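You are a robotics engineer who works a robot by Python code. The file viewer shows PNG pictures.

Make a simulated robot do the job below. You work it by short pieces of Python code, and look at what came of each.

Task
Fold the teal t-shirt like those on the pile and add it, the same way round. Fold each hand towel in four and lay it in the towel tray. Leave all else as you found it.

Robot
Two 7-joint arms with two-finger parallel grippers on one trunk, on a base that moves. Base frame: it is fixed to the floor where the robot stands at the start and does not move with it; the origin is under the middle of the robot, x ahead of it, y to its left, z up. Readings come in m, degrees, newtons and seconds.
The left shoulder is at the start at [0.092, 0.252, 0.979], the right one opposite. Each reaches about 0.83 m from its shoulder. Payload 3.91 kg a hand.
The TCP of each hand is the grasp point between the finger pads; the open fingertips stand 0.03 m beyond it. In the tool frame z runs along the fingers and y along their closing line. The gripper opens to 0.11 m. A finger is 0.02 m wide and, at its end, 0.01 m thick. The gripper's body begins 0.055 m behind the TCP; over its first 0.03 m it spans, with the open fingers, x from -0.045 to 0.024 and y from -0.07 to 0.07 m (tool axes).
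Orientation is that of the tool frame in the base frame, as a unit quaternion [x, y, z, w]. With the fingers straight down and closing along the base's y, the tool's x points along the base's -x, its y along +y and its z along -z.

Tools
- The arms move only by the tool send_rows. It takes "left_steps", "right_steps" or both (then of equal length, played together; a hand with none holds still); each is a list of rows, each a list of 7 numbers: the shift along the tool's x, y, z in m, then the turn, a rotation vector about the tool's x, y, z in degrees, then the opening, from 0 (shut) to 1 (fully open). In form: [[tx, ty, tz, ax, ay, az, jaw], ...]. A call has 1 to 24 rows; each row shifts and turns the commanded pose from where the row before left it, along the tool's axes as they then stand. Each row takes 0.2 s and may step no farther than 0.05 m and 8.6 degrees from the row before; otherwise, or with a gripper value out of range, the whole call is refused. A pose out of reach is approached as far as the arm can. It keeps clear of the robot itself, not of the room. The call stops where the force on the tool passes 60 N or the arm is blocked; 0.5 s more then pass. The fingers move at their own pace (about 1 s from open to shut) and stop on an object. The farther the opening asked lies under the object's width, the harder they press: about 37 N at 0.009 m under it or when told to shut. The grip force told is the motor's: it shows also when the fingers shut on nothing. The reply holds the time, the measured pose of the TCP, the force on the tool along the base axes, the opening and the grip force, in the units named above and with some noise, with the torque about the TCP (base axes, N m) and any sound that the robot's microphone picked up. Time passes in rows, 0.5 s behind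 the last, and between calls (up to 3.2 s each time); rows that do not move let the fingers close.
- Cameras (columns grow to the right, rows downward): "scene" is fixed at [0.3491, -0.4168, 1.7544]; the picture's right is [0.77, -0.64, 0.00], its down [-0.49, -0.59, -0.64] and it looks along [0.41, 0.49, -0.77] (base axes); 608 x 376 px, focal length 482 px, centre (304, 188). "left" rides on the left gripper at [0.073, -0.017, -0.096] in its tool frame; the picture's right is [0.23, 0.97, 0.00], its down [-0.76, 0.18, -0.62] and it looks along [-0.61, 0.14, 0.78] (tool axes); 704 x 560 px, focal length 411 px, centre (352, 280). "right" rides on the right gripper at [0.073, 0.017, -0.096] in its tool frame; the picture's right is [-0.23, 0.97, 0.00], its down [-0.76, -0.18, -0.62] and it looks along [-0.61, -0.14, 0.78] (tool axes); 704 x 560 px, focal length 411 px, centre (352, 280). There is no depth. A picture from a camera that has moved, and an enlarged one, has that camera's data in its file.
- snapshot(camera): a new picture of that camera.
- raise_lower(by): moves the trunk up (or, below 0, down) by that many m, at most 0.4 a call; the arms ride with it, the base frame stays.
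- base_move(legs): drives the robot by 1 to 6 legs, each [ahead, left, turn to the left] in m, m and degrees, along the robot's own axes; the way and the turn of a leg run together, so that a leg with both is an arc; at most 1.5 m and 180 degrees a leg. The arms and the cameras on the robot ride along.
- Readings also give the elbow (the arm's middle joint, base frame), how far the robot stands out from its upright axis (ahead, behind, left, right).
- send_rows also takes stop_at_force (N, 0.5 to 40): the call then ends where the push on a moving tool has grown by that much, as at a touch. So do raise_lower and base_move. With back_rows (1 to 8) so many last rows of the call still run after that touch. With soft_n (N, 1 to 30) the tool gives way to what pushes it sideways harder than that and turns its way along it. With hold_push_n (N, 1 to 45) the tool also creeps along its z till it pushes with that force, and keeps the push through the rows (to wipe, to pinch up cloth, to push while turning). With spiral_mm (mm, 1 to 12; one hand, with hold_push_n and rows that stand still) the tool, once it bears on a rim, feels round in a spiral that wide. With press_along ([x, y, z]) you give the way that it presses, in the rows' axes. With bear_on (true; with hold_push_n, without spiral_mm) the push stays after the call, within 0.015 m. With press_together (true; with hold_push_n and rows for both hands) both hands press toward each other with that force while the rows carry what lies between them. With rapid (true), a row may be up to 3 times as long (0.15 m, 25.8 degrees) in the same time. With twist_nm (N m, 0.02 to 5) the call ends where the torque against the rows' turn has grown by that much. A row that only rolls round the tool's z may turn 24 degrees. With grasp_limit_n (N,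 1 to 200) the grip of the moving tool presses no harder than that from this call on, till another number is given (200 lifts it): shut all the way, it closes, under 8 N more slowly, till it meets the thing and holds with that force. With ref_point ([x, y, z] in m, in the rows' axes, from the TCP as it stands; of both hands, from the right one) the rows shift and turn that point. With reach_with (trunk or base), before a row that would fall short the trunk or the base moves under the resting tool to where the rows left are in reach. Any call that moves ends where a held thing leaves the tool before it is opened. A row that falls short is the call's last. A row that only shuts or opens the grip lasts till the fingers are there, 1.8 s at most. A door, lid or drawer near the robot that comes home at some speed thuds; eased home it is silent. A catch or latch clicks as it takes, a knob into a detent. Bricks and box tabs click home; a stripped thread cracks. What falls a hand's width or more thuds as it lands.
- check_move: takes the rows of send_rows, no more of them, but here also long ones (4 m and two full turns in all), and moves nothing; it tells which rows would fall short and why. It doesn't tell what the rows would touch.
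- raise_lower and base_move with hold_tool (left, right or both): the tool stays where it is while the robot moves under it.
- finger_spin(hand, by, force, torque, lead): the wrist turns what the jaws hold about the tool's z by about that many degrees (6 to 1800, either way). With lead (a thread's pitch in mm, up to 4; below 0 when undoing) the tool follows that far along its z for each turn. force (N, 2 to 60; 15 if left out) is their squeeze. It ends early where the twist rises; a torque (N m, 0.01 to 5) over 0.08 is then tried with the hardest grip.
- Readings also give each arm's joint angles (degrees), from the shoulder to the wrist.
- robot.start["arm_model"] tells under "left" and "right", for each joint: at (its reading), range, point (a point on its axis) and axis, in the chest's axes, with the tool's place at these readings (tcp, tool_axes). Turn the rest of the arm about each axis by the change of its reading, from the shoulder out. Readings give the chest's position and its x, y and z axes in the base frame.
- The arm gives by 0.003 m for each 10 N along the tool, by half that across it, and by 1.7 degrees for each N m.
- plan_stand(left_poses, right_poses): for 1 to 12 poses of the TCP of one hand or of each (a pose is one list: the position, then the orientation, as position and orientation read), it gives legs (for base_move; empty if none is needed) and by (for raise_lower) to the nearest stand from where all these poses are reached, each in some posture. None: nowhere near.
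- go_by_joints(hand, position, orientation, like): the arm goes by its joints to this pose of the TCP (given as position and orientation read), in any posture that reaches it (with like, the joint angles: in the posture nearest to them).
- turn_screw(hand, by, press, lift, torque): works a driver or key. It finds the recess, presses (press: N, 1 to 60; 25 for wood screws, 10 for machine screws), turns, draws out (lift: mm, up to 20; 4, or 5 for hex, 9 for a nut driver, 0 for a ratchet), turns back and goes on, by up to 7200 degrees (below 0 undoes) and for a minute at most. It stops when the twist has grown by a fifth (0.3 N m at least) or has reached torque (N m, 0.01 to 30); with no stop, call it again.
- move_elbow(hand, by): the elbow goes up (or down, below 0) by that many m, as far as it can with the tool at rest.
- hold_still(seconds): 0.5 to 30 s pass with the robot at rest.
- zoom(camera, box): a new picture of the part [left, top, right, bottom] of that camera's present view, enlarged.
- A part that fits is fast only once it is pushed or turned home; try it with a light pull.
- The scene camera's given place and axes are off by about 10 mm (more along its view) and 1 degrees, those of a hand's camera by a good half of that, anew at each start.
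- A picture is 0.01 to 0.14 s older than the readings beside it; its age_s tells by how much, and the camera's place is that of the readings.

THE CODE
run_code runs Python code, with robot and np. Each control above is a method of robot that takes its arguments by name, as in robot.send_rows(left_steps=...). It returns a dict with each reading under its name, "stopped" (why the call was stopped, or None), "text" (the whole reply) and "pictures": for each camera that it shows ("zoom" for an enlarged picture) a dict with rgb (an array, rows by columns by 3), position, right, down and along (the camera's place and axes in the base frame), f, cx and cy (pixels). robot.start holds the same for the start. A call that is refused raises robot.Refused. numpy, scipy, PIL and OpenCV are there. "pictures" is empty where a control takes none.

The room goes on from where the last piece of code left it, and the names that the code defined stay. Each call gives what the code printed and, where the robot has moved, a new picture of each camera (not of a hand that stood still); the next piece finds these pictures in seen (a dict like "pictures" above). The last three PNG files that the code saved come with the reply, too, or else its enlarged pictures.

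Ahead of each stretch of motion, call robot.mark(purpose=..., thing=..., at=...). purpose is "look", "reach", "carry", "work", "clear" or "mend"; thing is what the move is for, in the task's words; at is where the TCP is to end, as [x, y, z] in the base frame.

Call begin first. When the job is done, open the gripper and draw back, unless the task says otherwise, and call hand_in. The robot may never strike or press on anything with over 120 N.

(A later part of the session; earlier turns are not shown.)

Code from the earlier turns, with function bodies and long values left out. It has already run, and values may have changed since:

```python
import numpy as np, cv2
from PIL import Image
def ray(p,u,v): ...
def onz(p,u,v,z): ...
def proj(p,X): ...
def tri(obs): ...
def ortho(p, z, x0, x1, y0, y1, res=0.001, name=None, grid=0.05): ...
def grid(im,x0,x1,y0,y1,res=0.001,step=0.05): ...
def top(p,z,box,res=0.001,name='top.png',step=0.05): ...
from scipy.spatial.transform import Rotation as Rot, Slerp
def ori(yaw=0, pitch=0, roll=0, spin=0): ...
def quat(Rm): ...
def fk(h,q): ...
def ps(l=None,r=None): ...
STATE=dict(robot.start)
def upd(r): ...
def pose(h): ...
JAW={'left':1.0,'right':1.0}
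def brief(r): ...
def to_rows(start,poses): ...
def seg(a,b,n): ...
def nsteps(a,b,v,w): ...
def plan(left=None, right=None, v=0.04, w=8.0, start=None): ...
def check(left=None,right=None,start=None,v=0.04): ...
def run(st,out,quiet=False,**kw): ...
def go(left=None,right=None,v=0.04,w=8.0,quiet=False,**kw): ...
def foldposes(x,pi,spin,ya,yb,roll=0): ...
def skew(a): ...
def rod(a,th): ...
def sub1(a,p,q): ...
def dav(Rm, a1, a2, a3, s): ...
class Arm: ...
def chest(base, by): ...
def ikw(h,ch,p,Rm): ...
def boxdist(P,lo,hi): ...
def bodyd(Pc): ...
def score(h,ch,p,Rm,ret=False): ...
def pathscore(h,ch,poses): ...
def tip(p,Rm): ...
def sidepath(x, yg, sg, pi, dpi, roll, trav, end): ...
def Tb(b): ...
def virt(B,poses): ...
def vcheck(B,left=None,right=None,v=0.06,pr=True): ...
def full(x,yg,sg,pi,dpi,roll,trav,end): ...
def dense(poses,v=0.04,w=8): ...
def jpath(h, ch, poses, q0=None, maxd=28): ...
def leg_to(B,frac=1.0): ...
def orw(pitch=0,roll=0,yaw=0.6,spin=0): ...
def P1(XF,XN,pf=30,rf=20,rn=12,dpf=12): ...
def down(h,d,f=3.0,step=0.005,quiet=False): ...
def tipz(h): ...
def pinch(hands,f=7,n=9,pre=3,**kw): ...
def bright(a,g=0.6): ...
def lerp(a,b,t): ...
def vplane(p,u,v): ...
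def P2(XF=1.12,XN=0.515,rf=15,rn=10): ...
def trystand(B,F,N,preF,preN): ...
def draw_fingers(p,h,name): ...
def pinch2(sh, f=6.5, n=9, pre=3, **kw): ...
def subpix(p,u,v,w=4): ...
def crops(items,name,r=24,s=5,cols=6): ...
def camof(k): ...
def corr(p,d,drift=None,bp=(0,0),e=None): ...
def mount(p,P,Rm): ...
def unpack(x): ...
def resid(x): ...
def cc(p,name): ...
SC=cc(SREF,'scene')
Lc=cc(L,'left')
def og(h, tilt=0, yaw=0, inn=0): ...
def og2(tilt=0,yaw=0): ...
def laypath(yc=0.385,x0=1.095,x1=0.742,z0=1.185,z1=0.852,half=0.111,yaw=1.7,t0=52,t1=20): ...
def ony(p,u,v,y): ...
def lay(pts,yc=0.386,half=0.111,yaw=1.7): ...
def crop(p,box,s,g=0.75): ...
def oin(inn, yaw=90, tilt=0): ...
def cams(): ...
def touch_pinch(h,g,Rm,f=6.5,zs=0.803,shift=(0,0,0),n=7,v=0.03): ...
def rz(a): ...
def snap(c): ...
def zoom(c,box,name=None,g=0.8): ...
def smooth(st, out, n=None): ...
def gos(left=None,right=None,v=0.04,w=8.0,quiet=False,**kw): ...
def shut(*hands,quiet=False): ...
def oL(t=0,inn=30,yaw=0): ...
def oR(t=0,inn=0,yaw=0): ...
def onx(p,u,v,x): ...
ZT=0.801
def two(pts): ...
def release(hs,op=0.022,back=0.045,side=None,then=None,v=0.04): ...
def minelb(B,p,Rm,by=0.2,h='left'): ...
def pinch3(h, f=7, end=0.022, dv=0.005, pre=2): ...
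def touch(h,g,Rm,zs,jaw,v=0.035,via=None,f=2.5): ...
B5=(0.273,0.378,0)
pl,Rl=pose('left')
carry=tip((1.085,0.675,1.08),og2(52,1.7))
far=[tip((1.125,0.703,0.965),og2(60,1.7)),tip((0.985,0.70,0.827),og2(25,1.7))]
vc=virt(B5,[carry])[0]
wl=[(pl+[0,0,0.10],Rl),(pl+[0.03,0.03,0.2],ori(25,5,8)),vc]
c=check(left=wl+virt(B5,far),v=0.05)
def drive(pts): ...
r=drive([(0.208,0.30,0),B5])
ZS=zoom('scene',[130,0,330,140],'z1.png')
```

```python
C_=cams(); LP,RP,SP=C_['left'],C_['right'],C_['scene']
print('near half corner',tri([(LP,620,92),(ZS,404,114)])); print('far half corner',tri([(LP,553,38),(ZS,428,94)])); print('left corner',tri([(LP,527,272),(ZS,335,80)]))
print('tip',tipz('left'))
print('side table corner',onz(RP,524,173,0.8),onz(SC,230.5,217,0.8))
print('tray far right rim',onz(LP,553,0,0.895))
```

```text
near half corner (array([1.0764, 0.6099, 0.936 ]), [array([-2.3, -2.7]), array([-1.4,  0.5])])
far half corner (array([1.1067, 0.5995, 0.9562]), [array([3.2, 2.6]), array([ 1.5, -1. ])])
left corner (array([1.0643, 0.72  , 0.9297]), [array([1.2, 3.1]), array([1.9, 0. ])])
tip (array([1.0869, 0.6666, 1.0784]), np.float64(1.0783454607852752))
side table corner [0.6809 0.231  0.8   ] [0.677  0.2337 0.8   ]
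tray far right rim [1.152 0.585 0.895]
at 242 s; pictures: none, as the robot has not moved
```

```python
Bn=STATE['robot x, y, heading']
wl=[tip((1.122,0.684,0.99),og2(58,1.7)),tip((1.12,0.684,0.948),og2(56,1.7)),tip((1.07,0.682,0.915),og2(44,1.7)),tip((0.97,0.679,0.829),og2(20,1.7))]
for p in wl: print(minelb(Bn,*p))
c=check(left=wl)
if 'every row' in c['text']:
    r=gos(left=wl,v=0.02,stop_at_force=None) if False else gos(left=wl,v=0.02)
    print(r['stands out'])
    ZS=zoom('scene',[130,0,330,140],'z1.png')
```

```text
(np.float64(0.55), np.float64(0.75), np.float64(1.14))
(np.float64(0.57), np.float64(0.74), np.float64(1.12))
(np.float64(0.54), np.float64(0.77), np.float64(1.16))
(np.float64(0.54), np.float64(0.79), np.float64(1.18))
every row is in reach
t=249.8 stopped=None base=[0.2759, 0.376, -0.8]
 left: p=[0.9603, 0.6792, 0.8563] q=[0.707, -0.685, 0.124, -0.125] F=[-0.2, 0.1, 0.2] open=0.0079 grip=31.4 j=[105.2, 32.2, -106.3, 58.1, -95.9, 52.4, -56.3] elb=[0.6211, 0.7791, 1.137]
 right: p=[0.6939, 0.0781, 1.0296] q=[-0.383, 0.924, 0.001, 0.003] F=[-0.1, 0.4, 0.2] open=0.0385 grip=0.0 j=[108.4, 62.5, -78.5, 119.2, 92.5, -97.8, 11.1] elb=[0.4988, -0.1591, 1.1749]
[0.72, 0.28, 0.48, 0.6]
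at 250 s; pictures: scene, left, z1.png
```

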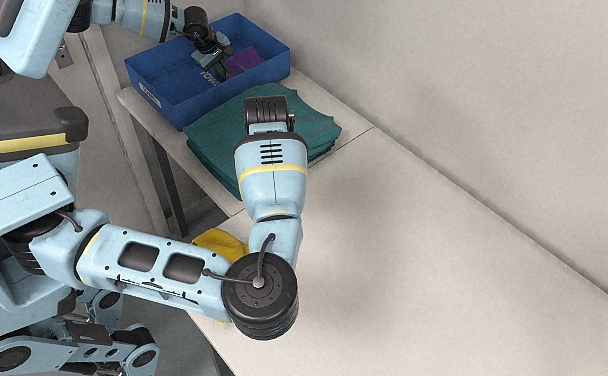

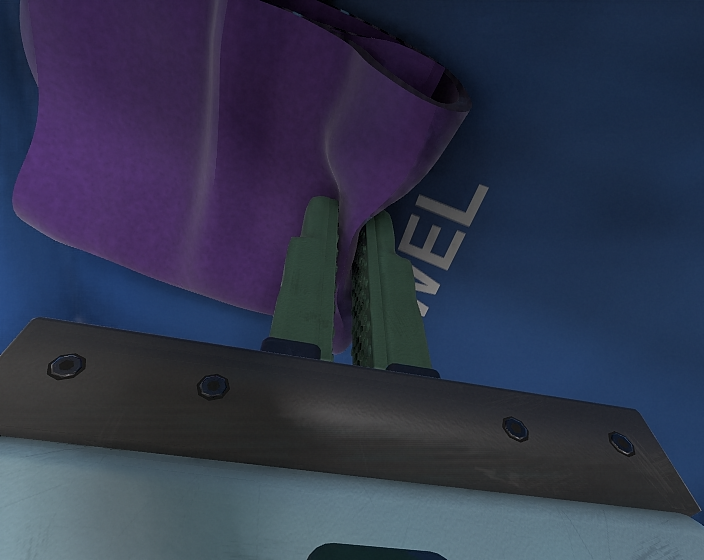

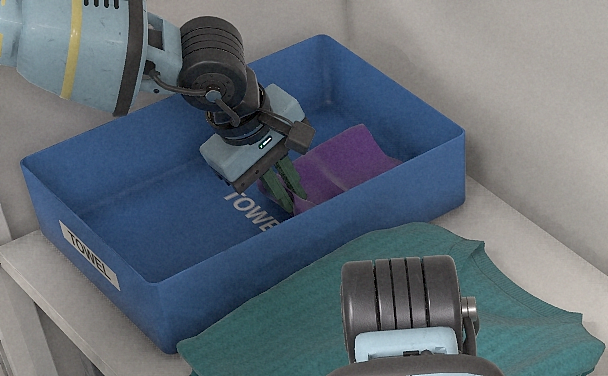

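```python
pl,Rl=pose('left')
robot.mark(purpose='clear',thing='purple hand towel',at=[0.97,0.64,1.02])
wl=[(pl,Rl,0.33)]*3+[(pl+[-0.006,0,0.03],Rl,0.36),(pl+[0,-0.005,0.08],og2(18,1.7),0.36),tip((0.975,0.63,0.98),og2(12,1.7))+(0.36,)]
print([minelb(Bn,*p[:2]) for p in wl[3:]])
c=check(left=wl)
if 'every row' in c['text']:
    r=go(left=wl,v=[0.02]*3+[0.012,0.025,0.03]); print(r['stands out'])
    ZS=zoom('scene',[180,10,310,110],'z1.png',0.7)
```

```text
[(np.float64(0.54), np.float64(0.8), np.float64(1.21)), (np.float64(0.54), np.float64(0.79), np.float64(1.23)), (np.float64(0.54), np.float64(0.74), np.float64(1.11))]
every row is in reach
t=253.1 stopped=None base=[0.2759, 0.376, -0.8]
 left: p=[0.9696, 0.6285, 1.0094] q=[0.714, -0.692, 0.069, -0.075] F=[-0.3, 0.2, -0.3] open=0.0389 grip=0.0 j=[117.9, 24.1, -100.8, 50.3, -86.4, 76.7, -61.5] elb=[0.642, 0.7339, 1.2071]
 right: p=[0.6939, 0.0779, 1.0294] q=[-0.383, 0.924, 0.001, 0.003] F=[0.1, 0.4, 0.4] open=0.0385 grip=0.1 j=[108.4, 62.5, -78.5, 119.2, 92.5, -97.8, 11.1] elb=[0.4988, -0.1591, 1.1749]
[0.74, 0.28, 0.43, 0.6]
at 253 s; pictures: scene, left, z1.png
```

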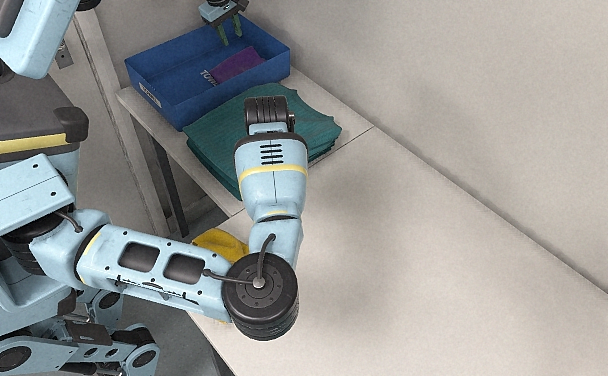

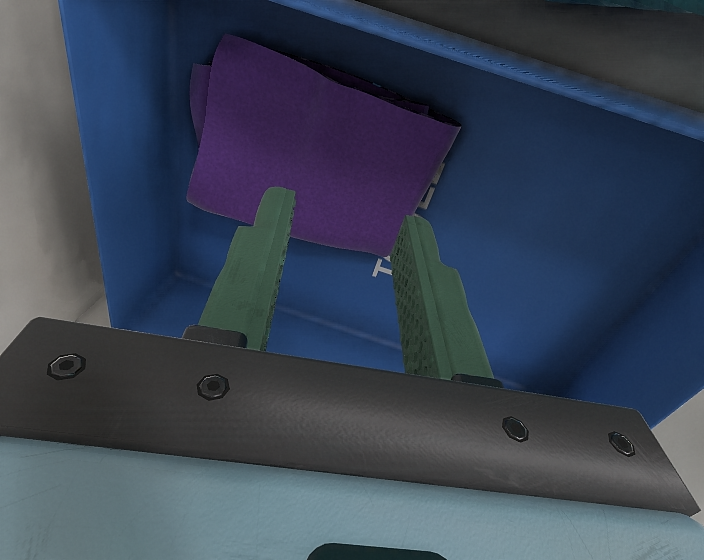

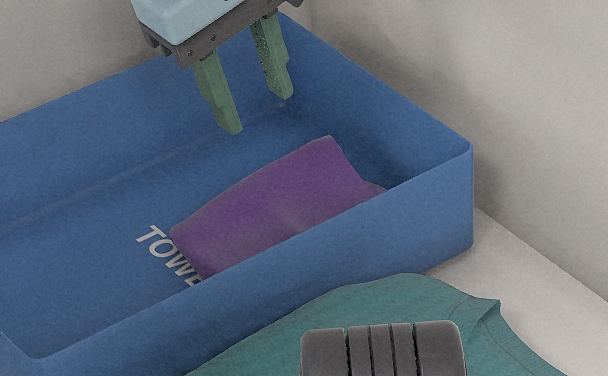

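```python
LP=cams()['left']
ZL=zoom('left',[170,10,490,270],'z1.png',0.55)
box=(0.72,1.2,0.55,0.9)
Image.fromarray(grid(bright(ortho(LP,0.82,*box,0.0007),0.6),*box,0.0007)).save('t1.png')
```

```text
at 253 s; pictures: z1.png, t1.png
```

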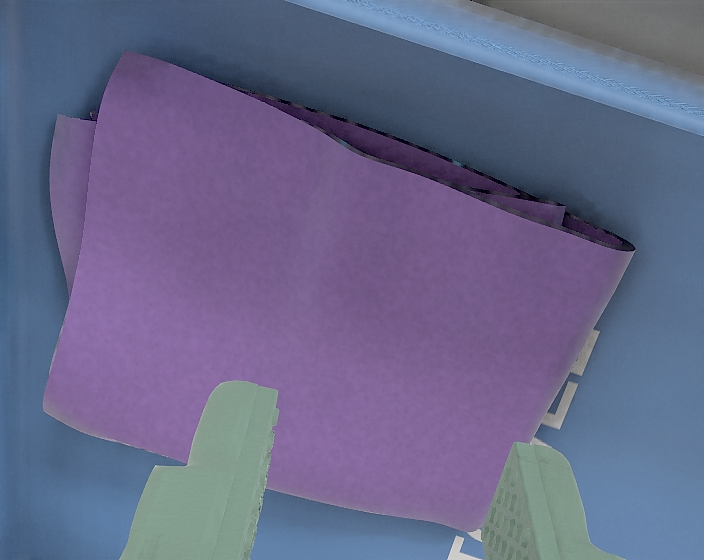

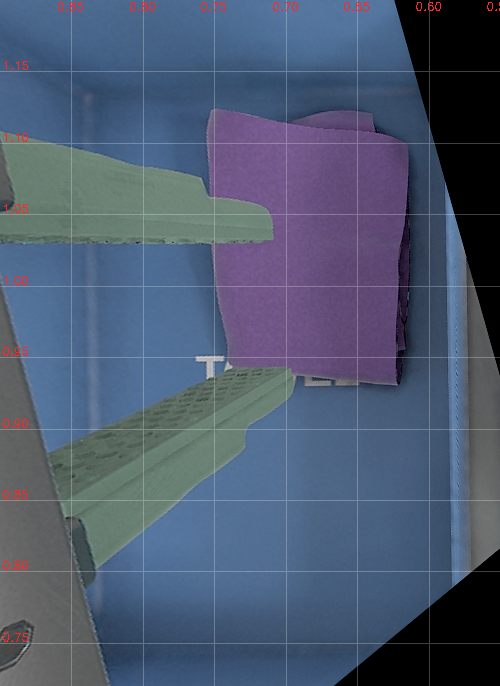

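```python
box=(0.44,0.72,-0.04,0.26)
Image.fromarray(grid(bright(ortho(Lc,0.805,*box,0.0005),0.9),*box,0.0005,0.02)).save('t1.png')
B4=(0.20,-0.04,0)
for yaw in (45,55):
    print(yaw); vcheck(B4,left=[tip((0.50,0.16,0.94),ori(yaw)),tip((0.50,0.16,0.805),ori(yaw)),tip((0.55,0.12,0.95),ori(yaw)),tip((0.76,0.02,1.23),og2(15))])
```

```text
45
(0.2, -0.04, 0) 19 every row is in reach
55
(0.2, -0.04, 0) 19 every row is in reach
at 253 s; pictures: scene, t1.png
```

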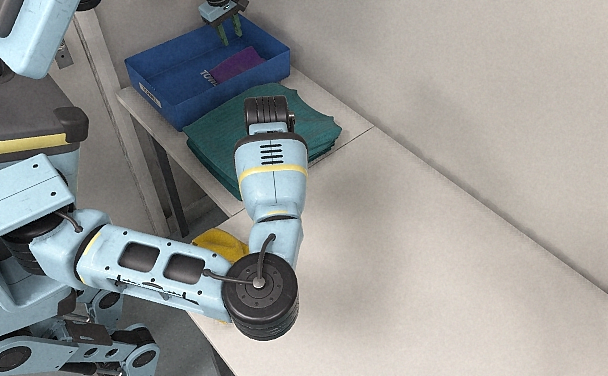

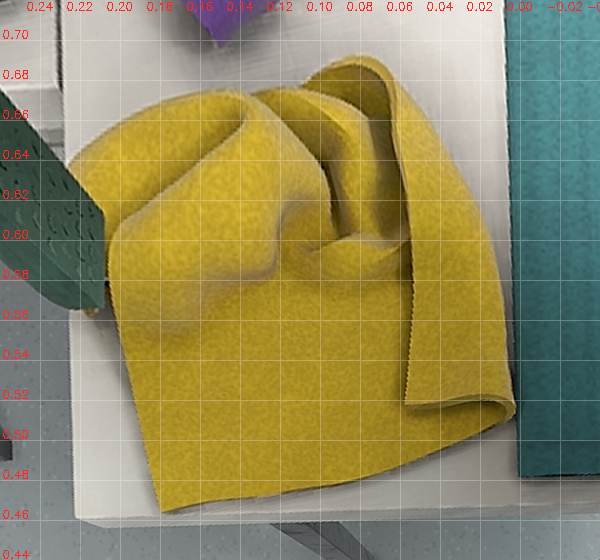

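```python
A=np.array([0.466,0.18]); ang=-35; u=np.array([np.cos(np.radians(ang)),np.sin(np.radians(ang))]); g=A+0.027*u
robot.mark(purpose='reach',thing='yellow hand towel',at=[float(g[0]),float(g[1]),0.833])
r=drive([(0.205,0.30,0),B4])
pre=tip((g[0],g[1],0.91),ori(ang+90))
wr=[(np.array([0.66,-0.28,1.05]),oin(45),0.5)]
c=check(left=[pre],right=wr)
if 'every row' in c['text']: r=go(left=[(*pre,0.036/0.11)],right=wr,v=0.045)
```

```text
t=257.6 stopped=None base=[0.1979, -0.0488, -0.1]
 left: p=[0.8935, 0.208, 1.0096] q=[0.717, -0.69, 0.069, -0.076] F=[-0.4, -0.1, -0.2] open=0.0389 grip=0.0 j=[117.9, 24.1, -100.8, 50.4, -86.4, 76.6, -61.3] elb=[0.5649, 0.313, 1.2071]
 right: p=[0.6216, -0.3448, 1.0295] q=[-0.387, 0.922, 0.001, 0.003] F=[-0.1, 0.4, 0.2] open=0.0385 grip=0.1 j=[108.4, 62.5, -78.5, 119.2, 92.5, -97.8, 11.1] elb=[0.4289, -0.5819, 1.1748]
left hand would fall short: row 11 (row 11: joint 4 at its end (1 is at the shoulder); short by 0.012 m and 1.0 degrees; the last pose is in reach with the trunk moved by 0.05 m; with reach_with the robot looks for a place from which the rows are in reach)
at 258 s; pictures: scene, right, left
```

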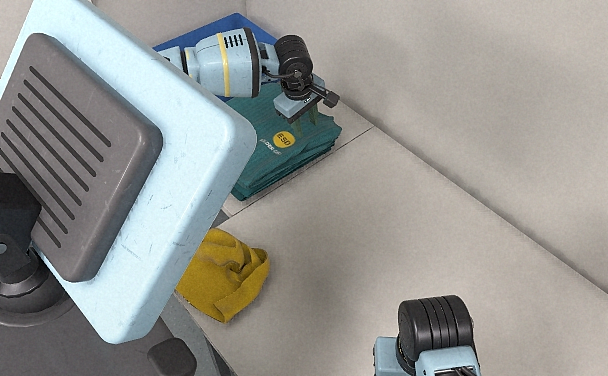

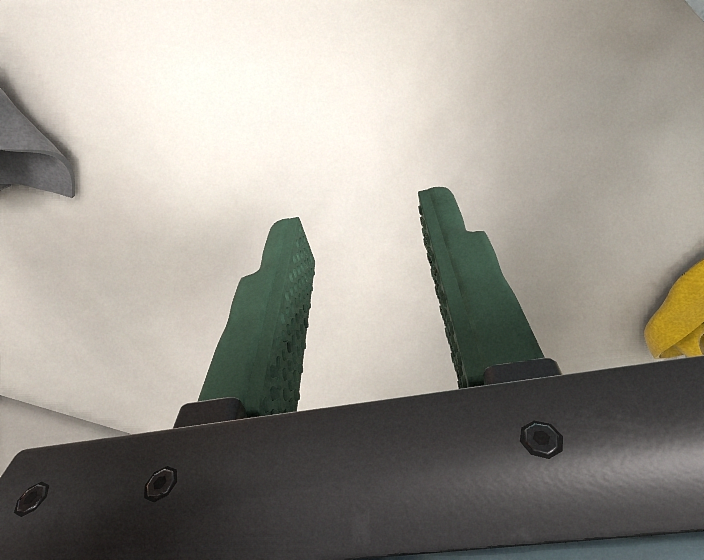

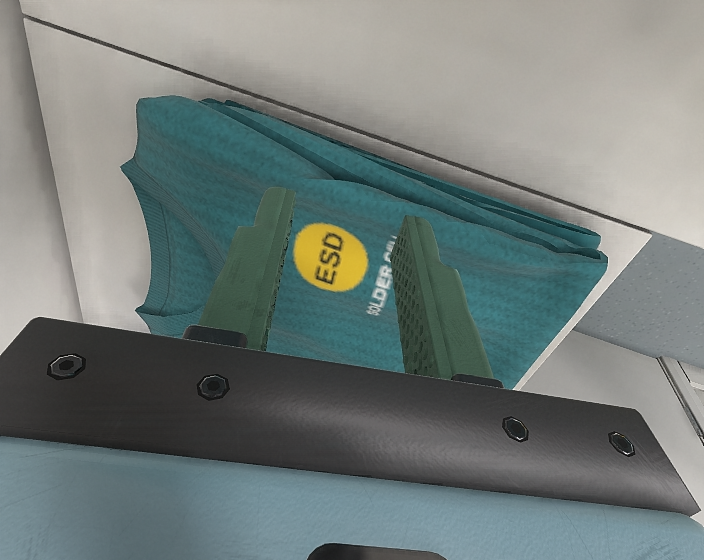

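```python
LPile=cams()['left']
Rg=ori(ang+90,-12); pre=tip((g[0]+0.003,g[1]+0.004,0.885),Rg)
wl=[tip((0.60,0.18,0.93),ori(65,-5))+(0.036/0.11,),(*pre,0.036/0.11)]
c=check(left=wl+[tip((g[0],g[1],0.803),Rg),tip((0.56,0.12,0.93),ori(60,-5))],right=wr*4)
if 'every row' in c['text']: r=go(left=wl,right=wr*2,v=0.04)
```

```text
every row is in reach
t=260.3 stopped=None base=[0.1979, -0.0486, -0.1]
 left: p=[0.4951, 0.1749, 0.9144] q=[-0.458, 0.883, -0.049, -0.093] F=[-0.3, 0.2, -0.3] open=0.0361 grip=0.1 j=[110.7, 64.5, -107.4, 139.4, -95.2, 70.6, -51.2] elb=[0.419, 0.4918, 1.169]
 right: p=[0.6602, -0.2792, 1.0499] q=[-0.653, 0.654, 0.271, 0.27] F=[-0.9, 0.2, 0.0] open=0.0554 grip=0.1 j=[92.8, 64.7, -65.5, 107.7, 119.2, -69.9, -52.8] elb=[0.4101, -0.5889, 1.1391]
at 260 s; pictures: scene, right, left
```

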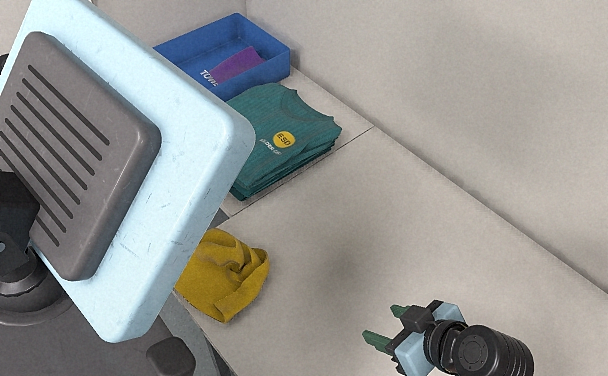

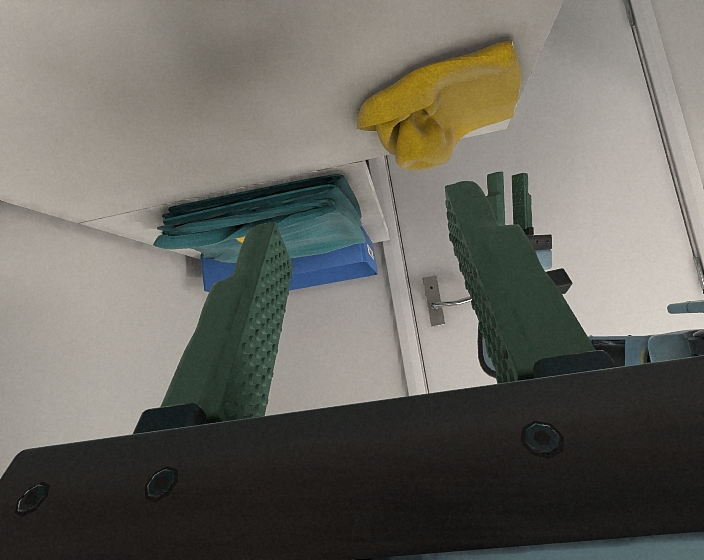

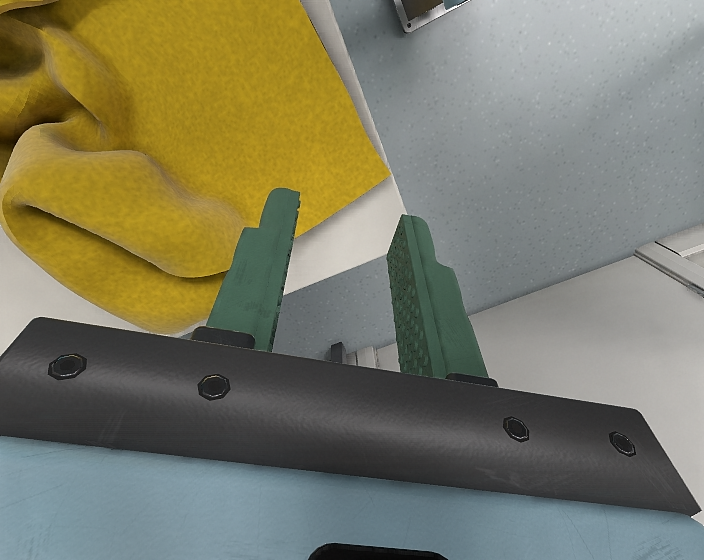

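```python
LP=cams()['left']
def corner(p,c,e1,e2,z=0.805):
    a=onz(p,*c,z); d=[(onz(p,*e,z)-a)[:2] for e in (e1,e2)]; u=sum(x/np.linalg.norm(x) for x in d); u/=np.linalg.norm(u)
    return a[:2],u,np.degrees(np.arctan2(u[1],u[0]))
a,u,ang=corner(LP,(391,174),(352,95),(298,237)); print(a,ang)
g=a+0.026*u; Rg=ori(ang+90,-10)
touch('left',g,Rg,0.807,0.036/0.11)
r=pinch3('left',f=6.5,end=0.016,dv=0.004)
```

```text
[0.4652 0.1787] -35.867745363202616
touch (array([0.4865, 0.1629, 0.8049]), np.float64(0.8032314510912653)) True
t=279.7 stopped=None base=[0.1979, -0.0486, -0.1]
 left: p=[0.4897, 0.1661, 0.8341] q=[-0.453, 0.887, -0.042, -0.076] F=[0.2, -0.4, 7.0] open=0.0062 grip=3.6 j=[101.2, 58.6, -113.6, 134.5, -110.7, 64.3, -46.9] elb=[0.4419, 0.474, 1.1319]
 right: p=[0.6599, -0.2793, 1.05] q=[-0.653, 0.654, 0.271, 0.27] F=[-0.9, 0.3, 0.3] open=0.0554 grip=0.0 j=[93.0, 64.7, -65.4, 107.8, 119.2, -70.0, -52.6] elb=[0.411, -0.5891, 1.1381]
at 280 s; pictures: scene, left
```

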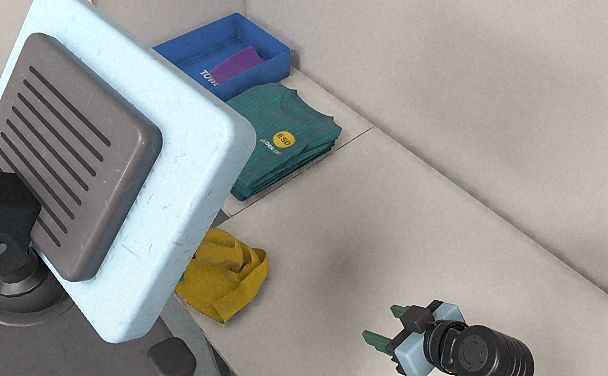

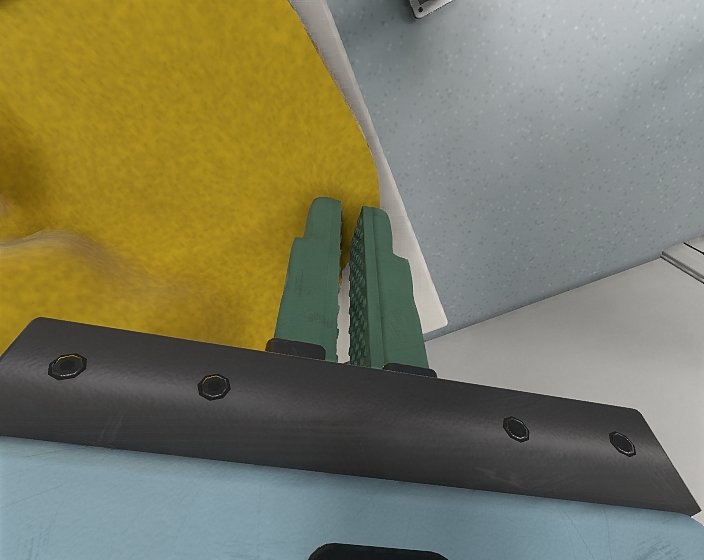

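```python
print(r['text'][-300:])
_=zoom('left',[280,150,440,290],'z1.png',0.7)
pl,Rl=pose('left'); RP=snap('right'); uv=proj(RP,pl+0.02*Rl[:,2]); _=zoom('right',[uv[0]-60,uv[1]-50,uv[0]+60,uv[1]+50],'z2.png',0.7)
```

```text
ol's z of: [130.0, -220.0]
trunk travel left (down, up): [-0.44, 0.075]
robot x, y, heading: [0.1979, -0.0486, -0.1]
stands out: [0.52, 0.28, 0.59, 0.62]
chest position: [0.231, -0.0477, 1.188]
chest axes: [[0.9264, -0.0014, -0.3765], [0.0016, 1.0, 0.0002], [0.3765, -0.0008, 0.9264]]
stops so far: 1
at 280 s; pictures: z1.png, z2.png
```

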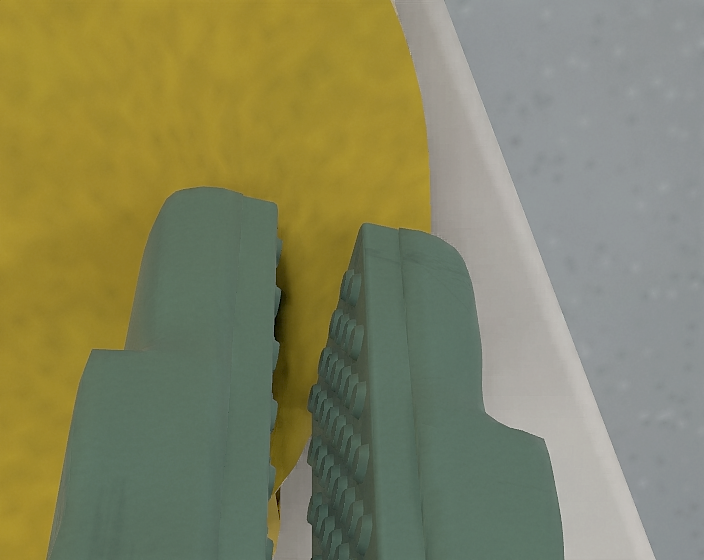

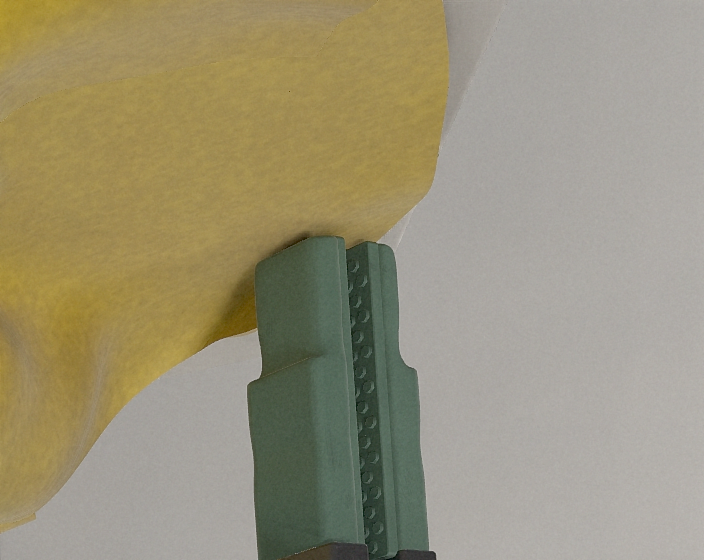

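```python
robot.mark(purpose='mend',thing='yellow hand towel',at=[0.50,0.155,0.85])
pl,Rl=pose('left')
r=go(left=[(pl+[0,0,0.012],Rl,0.0),(pl+[0.006,-0.004,0.022],Rl,0.052/0.11)],v=0.012)
```

```text
t=280.9 stopped=None base=[0.1979, -0.0486, -0.1]
 left: p=[0.4949, 0.1623, 0.8537] q=[-0.454, 0.887, -0.041, -0.077] F=[-0.5, 0.1, -0.1] open=0.0517 grip=0.0 j=[103.4, 58.6, -111.6, 135.5, -107.2, 66.4, -46.8] elb=[0.444, 0.4729, 1.14]
 right: p=[0.6601, -0.2792, 1.0501] q=[-0.653, 0.654, 0.271, 0.27] F=[-0.6, 0.2, 0.2] open=0.0554 grip=0.1 j=[93.0, 64.7, -65.4, 107.8, 119.2, -70.0, -52.6] elb=[0.411, -0.5891, 1.1381]
at 281 s; pictures: scene, left
```

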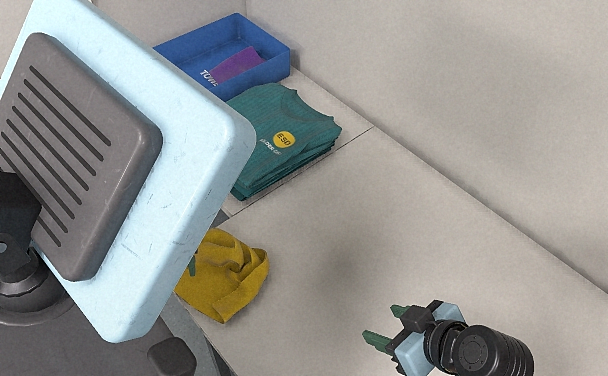

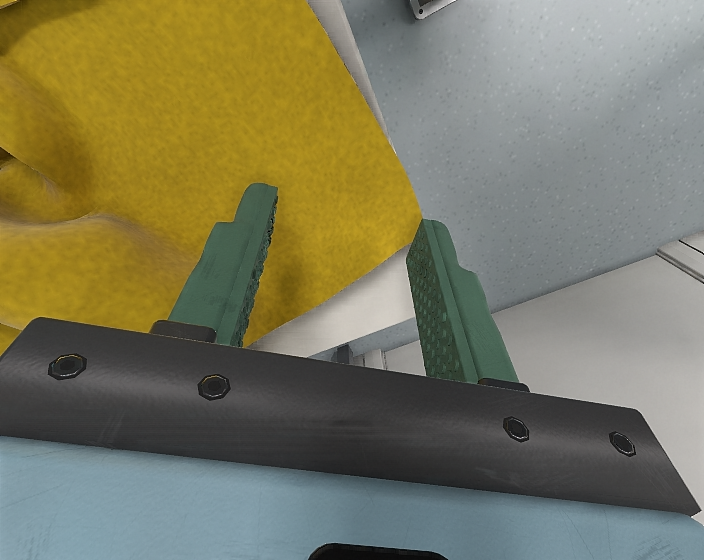

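```python
LP=cams()['left']
def lineX(p,l1,l2,z):
    a,b=[onz(p,*q,z)[:2] for q in l1]; c,d=[onz(p,*q,z)[:2] for q in l2]
    t=np.linalg.solve(np.array([b-a,c-d]).T,c-a); X=a+t[0]*(b-a)
    u=(a-X)/np.linalg.norm(a-X)+(c-X)/np.linalg.norm(c-X); u/=np.linalg.norm(u); return X,u,np.degrees(np.arctan2(u[1],u[0]))
a,u,ang=lineX(LP,((370,112),(421,214)),((300,316),(408,246)),0.805); print(a,ang)
g=a+0.040*u; Rg=ori(ang+90,-3)
c=check(left=[tip((g[0],g[1],0.805),Rg),tip((0.56,0.12,0.93),ori(60,-5))])
if 'every row' in c['text']:
    r=go(left=[tip((g[0],g[1],0.815),Rg)],v=0.02,quiet=True)
    r=go(left=[tip((g[0],g[1],0.795),Rg)],v=0.005,stop_at_force=2.5,quiet=True); print(tipz('left'))
    r=pinch3('left',f=6,end=0.022,dv=0.005)
```

```text
[0.4624 0.1824] -35.246003475916375
every row is in reach
(array([0.4953, 0.1589, 0.8041]), np.float64(0.8036145621358466))
t=291.7 stopped=None base=[0.1979, -0.0486, -0.1]
 left: p=[0.4958, 0.1597, 0.8333] q=[-0.459, 0.888, -0.014, -0.021] F=[0.2, -1.3, 6.1] open=0.0048 grip=36.6 j=[100.4, 54.0, -112.9, 135.7, -117.3, 70.9, -38.2] elb=[0.462, 0.457, 1.1248]
 right: p=[0.6601, -0.2793, 1.0499] q=[-0.652, 0.654, 0.271, 0.27] F=[-0.6, 0.4, 0.1] open=0.0554 grip=0.0 j=[93.0, 64.7, -65.4, 107.8, 119.2, -70.0, -52.6] elb=[0.411, -0.5891, 1.1381]
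at 292 s; pictures: scene, left
```

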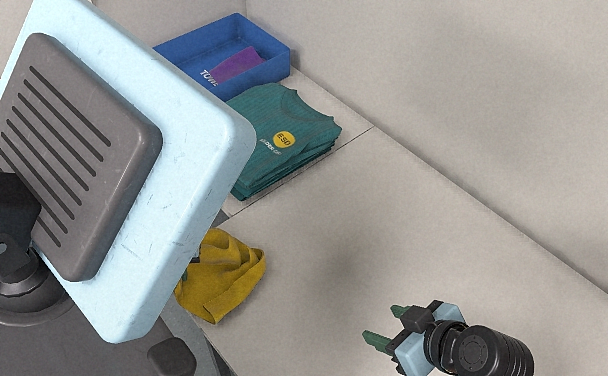

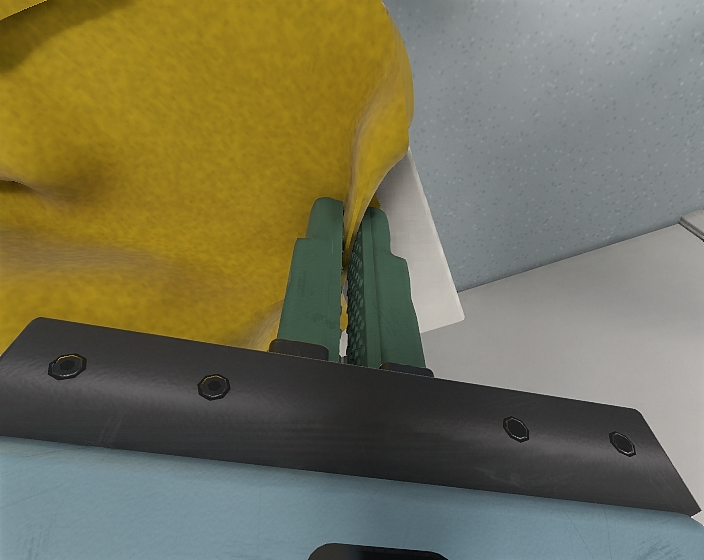

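```python
pl,Rl=pose('left')
def fwd(yaw,t): return Rot.from_euler('y',-t,degrees=True).as_matrix()@ori(yaw)
wl=[(pl+[0.04,-0.02,0.09],ori(62,-3)),tip((0.65,0.07,1.08),ori(125)),tip((0.76,0.02,1.235),fwd(215,10))]
c=check(left=wl)
if 'every row' in c['text']:
    robot.mark(purpose='work',thing='yellow hand towel',at=[float(x) for x in wl[-1][0]])
    r=gos(left=wl,v=0.04,w=8)
    r=upd(robot.hold_still(seconds=5))
    RP=snap('right'); Image.fromarray(RP['rgb']).save('z2.png'); ZS=zoom('scene',[230,90,440,290],'z1.png',1)
```

```text
every row is in reach
t=299.4 stopped=None base=[0.1979, -0.0486, -0.1]
 left: p=[0.7581, 0.0208, 1.2604] q=[0.95, 0.302, 0.081, 0.023] F=[-0.5, 0.1, -1.0] open=0.0046 grip=36.9 j=[144.4, 11.6, -95.5, 63.4, -70.0, 99.4, 87.6] elb=[0.5329, 0.242, 1.355]
 right: p=[0.6601, -0.2791, 1.0499] q=[-0.653, 0.654, 0.271, 0.27] F=[-0.6, 0.1, 0.2] open=0.0554 grip=0.0 j=[93.0, 64.7, -65.4, 107.8, 119.2, -70.0, -52.6] elb=[0.411, -0.5891, 1.1381]
at 305 s; pictures: scene, left, z2.png, z1.png
```

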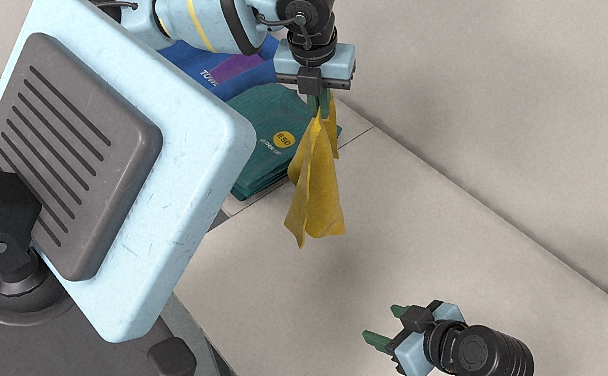

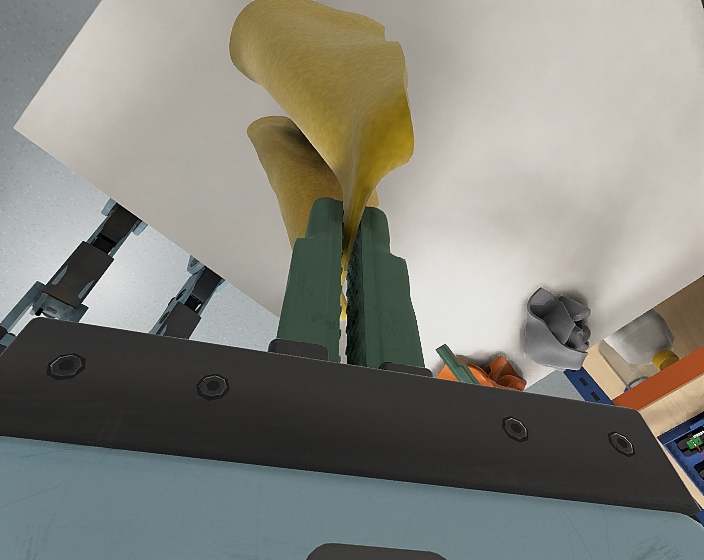

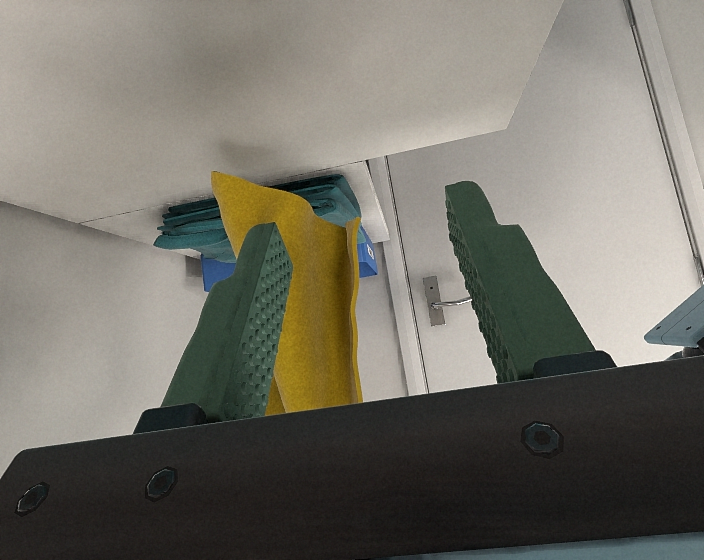

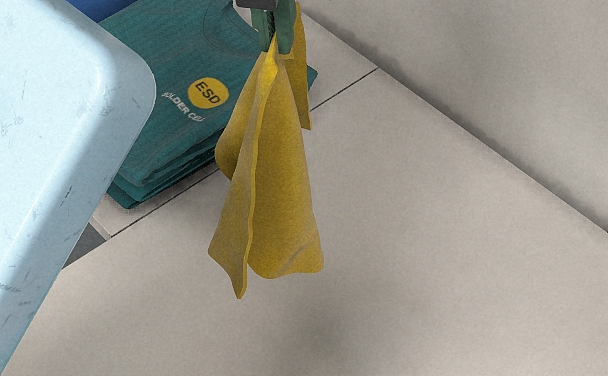

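```python
ZS=zoom('scene',[270,190,360,265],'z1.png',1); ZR=zoom('right',[290,180,400,280],'z2.png',0.9)
Bc,e=tri([(snap('scene'),301,249),(RP,359,218)]); print(Bc,e,np.linalg.norm(Bc-tipz('left')[0]))
box=(0.62,0.88,-0.12,0.14)
Image.fromarray(grid(ortho(ZS,Bc[2],*box,0.0005),*box,0.0005,0.02)).save('t1.png')
```

```text
[ 0.6864 -0.0261  0.9594] [array([ 0., -0.]), array([ 0., -0.])] 0.28572495589440594
at 305 s; pictures: z1.png, z2.png, t1.png
```

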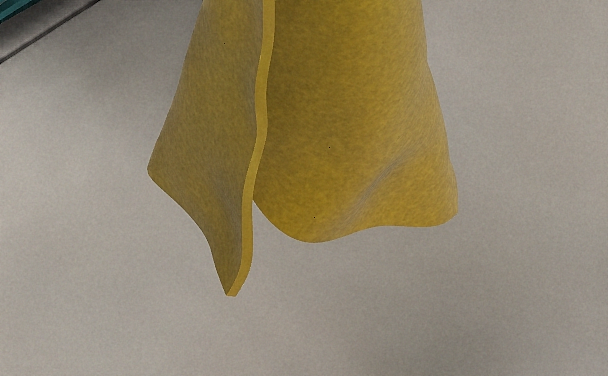

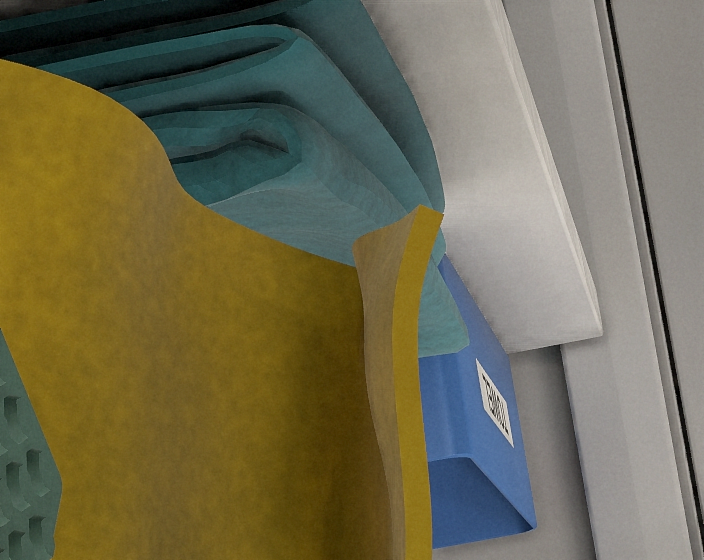

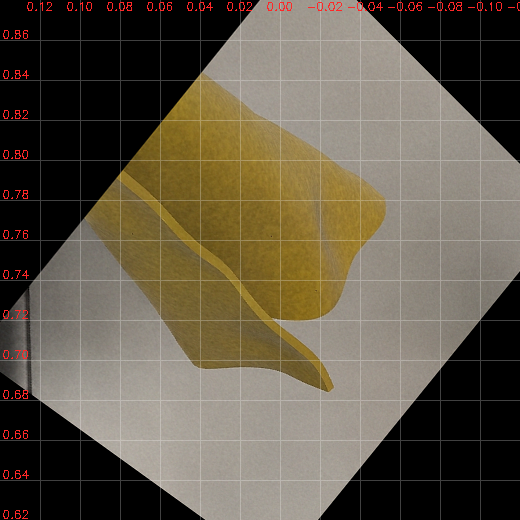

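```python
def slide_on(h,Bc,az,pitch=74,depth=0.028,up=0.013,lat=0.0,back=0.06,jaw=0.4,run_=True):
    Rg=ori(az,pitch); a_=Rg[:,2]; ah=np.array([a_[0],a_[1],0])/np.linalg.norm(a_[:2])
    fin=tip(Bc+depth*ah+[0,0,up]+lat*Rg[:,1],Rg); mid=(fin[0]-back*a_,Rg)
    c=check(**{h:[mid,fin]})
    if 'every row' in c['text'] and run_:
        st,out=plan(**{h:[(*mid,jaw),(*fin,jaw)]},v=[0.03,0.012],w=7); return run(st,out)
robot.mark(purpose='reach',thing='yellow hand towel',at=[float(x) for x in Bc])
r=slide_on('right',Bc,66)
ZS=zoom('scene',[260,190,380,290],'z1.png',1)
```

```text
every row is in reach
t=307.3 stopped=None base=[0.1979, -0.0486, -0.1]
 left: p=[0.7582, 0.0208, 1.2601] q=[0.95, 0.302, 0.081, 0.023] F=[-0.4, 0.3, -0.7] open=0.0046 grip=36.9 j=[144.5, 11.6, -95.4, 63.4, -70.0, 99.4, 87.6] elb=[0.5329, 0.242, 1.355]
 right: p=[0.6858, -0.026, 0.9808] q=[-0.434, 0.669, 0.329, 0.506] F=[-1.1, 0.3, 0.1] open=0.0453 grip=0.0 j=[72.7, 35.5, -69.0, 112.8, 52.2, -23.9, 7.4] elb=[0.4779, -0.4699, 1.0049]
at 307 s; pictures: scene, right, z1.png
```

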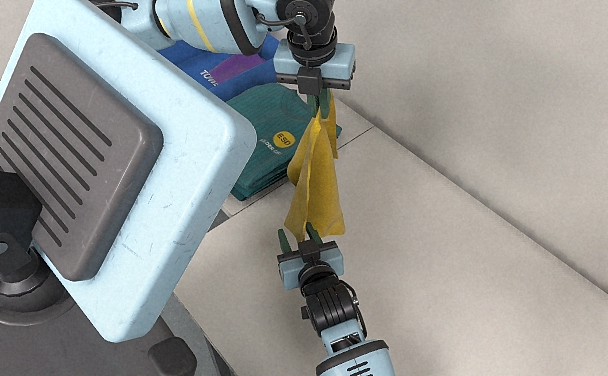

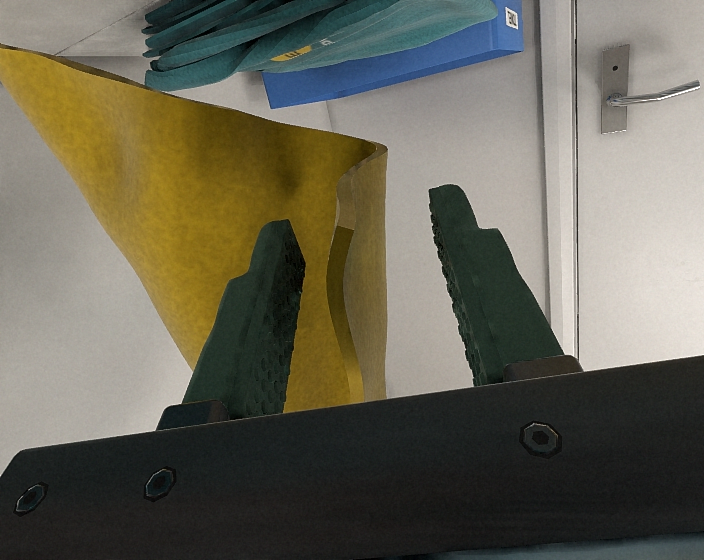

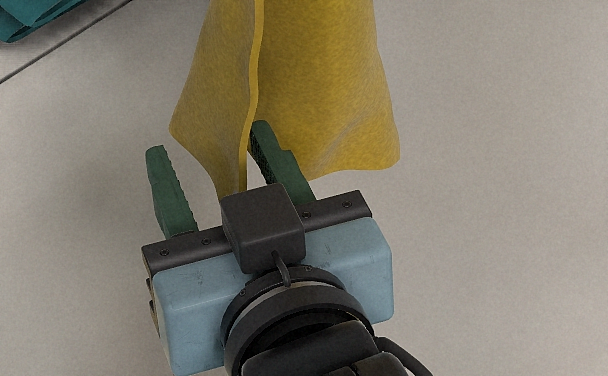

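```python
RP2=cams()['right']; pr,Rr=pose('right')
X,e=tri([(RP2,345,228),(RP,359,218)]); print('corner in tool',Rr.T@(X-pr),e)
r=shut('right')
span=np.linalg.norm(tipz('left')[0]-tipz('right')[0]); print('span',span)
def oL2(t=0,inn=25,yaw=255): return Rot.from_euler('y',-t,degrees=True).as_matrix()@Rot.from_euler('x',-inn,degrees=True).as_matrix()@ori(yaw)
yl,yr=0.06,0.06-span-0.003
wl=[tip((0.73,0.04,1.17),oL2(5,10,235)),tip((0.68,yl,1.08),oL2())]
wr=[tip((0.70,-0.12,1.0),ori(75,40)),tip((0.68,yr,1.07),oR())]
fut_l=[tip((0.85,yl,0.89),oL2(0,20)),tip((0.72,yl,0.82),oL2(35,8,250))]; fut_r=[tip((0.85,yr,0.88),oR()),tip((0.72,yr,0.82),oR(40))]
check(left=wl+fut_l,right=wr+fut_r)
c=check(left=wl,right=wr)
if 'every row' in c['text'] and STATE['right_opening']>0.001:
    robot.mark(purpose='work',thing='yellow hand towel',at=[float(x) for x in wr[-1][0]])
    r=gos(left=wl,right=wr,v=0.03,w=7); r=upd(robot.hold_still(seconds=1.5)); brief(r)
    ZS=zoom('scene',[240,160,430,360],'z1.png',1)
```

```text
corner in tool [ 0.0202 -0.0021 -0.    ] [array([-1.4, -0.8]), array([0.4, 0.3])]
t=308.3 stopped=None base=[0.1979, -0.0486, -0.1]
 left: p=[0.7581, 0.0207, 1.2602] q=[0.95, 0.302, 0.081, 0.023] F=[-0.4, 0.2, -0.7] open=0.0046 grip=37.6 j=[144.4, 11.6, -95.4, 63.4, -70.0, 99.4, 87.6] elb=[0.5329, 0.242, 1.355]
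 right: p=[0.6858, -0.0265, 0.981] q=[-0.435, 0.669, 0.328, 0.506] F=[-1.2, 0.3, 0.0] open=0.0031 grip=37.2 j=[72.7, 35.5, -69.0, 112.8, 52.2, -23.9, 7.4] elb=[0.478, -0.4709, 1.0058]
span 0.266854953314116
every row is in reach
every row is in reach
t=312.9 stopped=None base=[0.1979, -0.0486, -0.1]
 left: p=[0.6802, 0.0729, 1.1068] q=[0.776, 0.592, -0.135, 0.171] F=[-0.4, 0.2, -0.4] open=0.0046 grip=36.9 j=[131.5, 42.2, -98.6, 103.3, -61.8, 69.7, 132.7] elb=[0.5041, 0.4062, 1.265]
 right: p=[0.6807, -0.21, 1.0996] q=[-0.706, 0.708, 0.001, -0.003] F=[-0.1, 0.7, 0.0] open=0.0031 grip=36.8 j=[121.1, 36.2, -83.1, 100.8, 99.7, -100.8, -23.8] elb=[0.5321, -0.4718, 1.2292]
t=314.4 stopped=None base=[0.1979, -0.0486, -0.1]
 left: p=[0.6803, 0.0727, 1.1071] q=[0.776, 0.592, -0.135, 0.171] F=[-0.4, 0.2, -0.3] open=0.0046 grip=37.2 j=[131.5, 42.2, -98.6, 103.2, -61.8, 69.8, 132.7] elb=[0.5041, 0.4062, 1.265]
 right: p=[0.6808, -0.2099, 1.0996] q=[0.708, -0.706, 0.0, 0.002] F=[0.1, 0.5, -0.2] open=0.0031 grip=36.4 j=[121.1, 36.2, -83.0, 100.9, 99.7, -100.8, -24.1] elb=[0.5319, -0.472, 1.2279]
at 315 s; pictures: scene, right, left, z1.png
```

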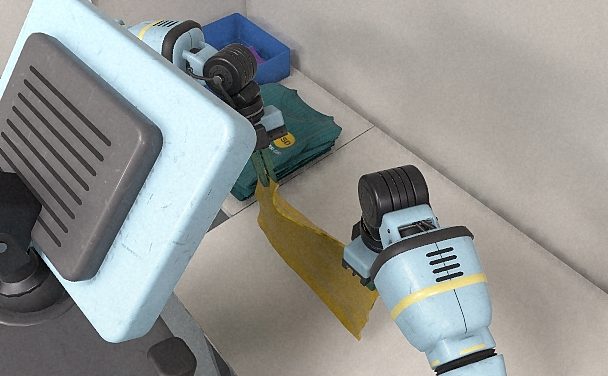

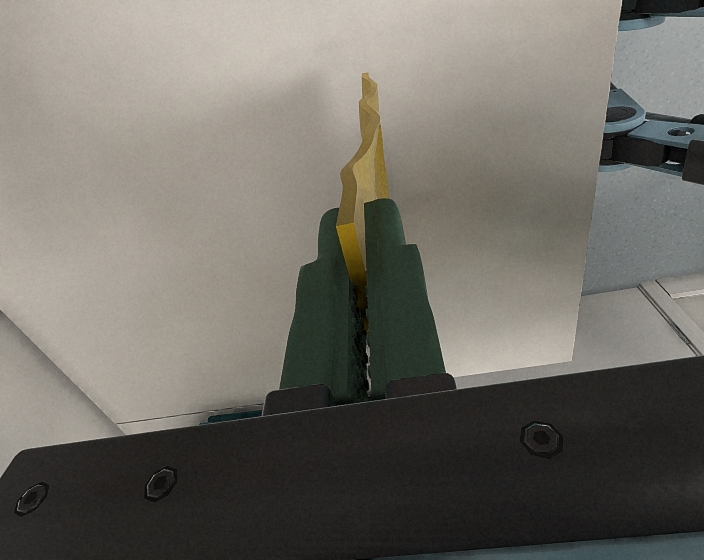

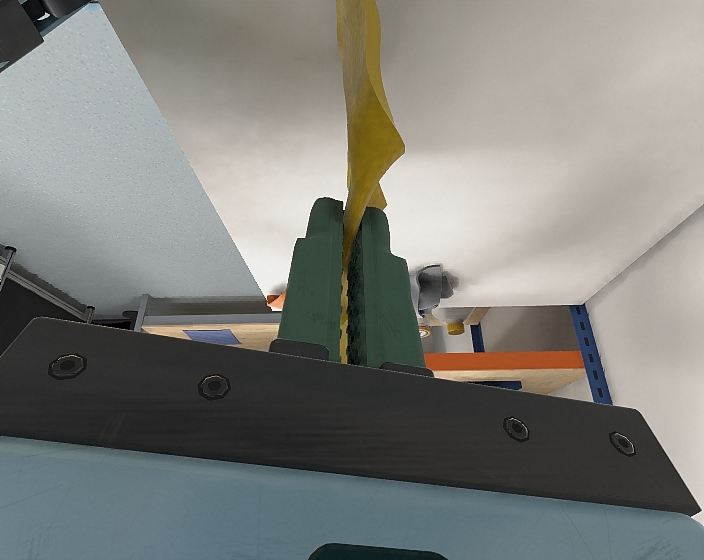

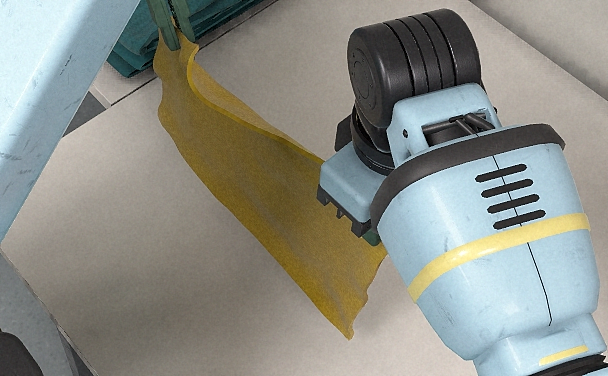

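```python
C_=cams(); LP,RP,SP=C_['left'],C_['right'],C_['scene']
print('C',tri([(ZS,350,338),(RP,366,73)]), onx(ZS,350,338,0.68)); print('D',onx(ZS,158,108,0.68),onx(ZS,158,108,0.67),'mid',onx(ZS,240,222,0.68))
```

```text
C (array([ 0.6731, -0.2183,  0.8905]), [array([2.4, 2.6]), array([1.4, 5.3])]) [ 0.68   -0.2105  0.8719]
D [0.68   0.1135 0.9216] [0.67   0.0972 0.9472] mid [ 0.68   -0.0352  0.8654]
at 315 s; pictures: none, as the robot has not moved
```

```python
def two2(pts,fl):
    return [tip((a,yl,ZT+b),fl(t,i)) for a,b,c,d,t,i in pts],[tip((c,yr,ZT+d),oR(t)) for a,b,c,d,t,i in pts]
wl,wr=two2([(0.68,0.205,0.68,0.20,0,25),(0.725,0.172,0.725,0.17,0,24),(0.84,0.082,0.84,0.085,0,18)],oL2)
c=check(left=wl,right=wr)
if 'every row' in c['text']:
    r=gos(left=wl,right=wr,v=0.02)
    ZS=zoom('scene',[240,180,460,370],'z1.png',1)
    box=(0.6,0.95,-0.32,0.2); Image.fromarray(grid(ortho(ZS,0.803,*box,0.0007),*box,0.0007)).save('t1.png')
```

```text
every row is in reach
t=319.4 stopped=None base=[0.1979, -0.0486, -0.1]
 left: p=[0.8406, 0.0701, 0.9127] q=[0.782, 0.603, -0.091, 0.127] F=[-0.7, 0.1, -0.4] open=0.0046 grip=37.3 j=[109.0, 17.7, -102.5, 53.0, -68.7, 67.2, 105.5] elb=[0.5748, 0.2769, 1.1572]
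 right: p=[0.8401, -0.2108, 0.9168] q=[-0.706, 0.708, 0.0, 0.001] F=[-0.4, 0.6, -0.1] open=0.0031 grip=37.5 j=[104.8, 16.4, -89.7, 52.1, 85.6, -84.2, -54.1] elb=[0.5741, -0.365, 1.1401]
at 320 s; pictures: scene, right, left, z1.png, t1.png
```

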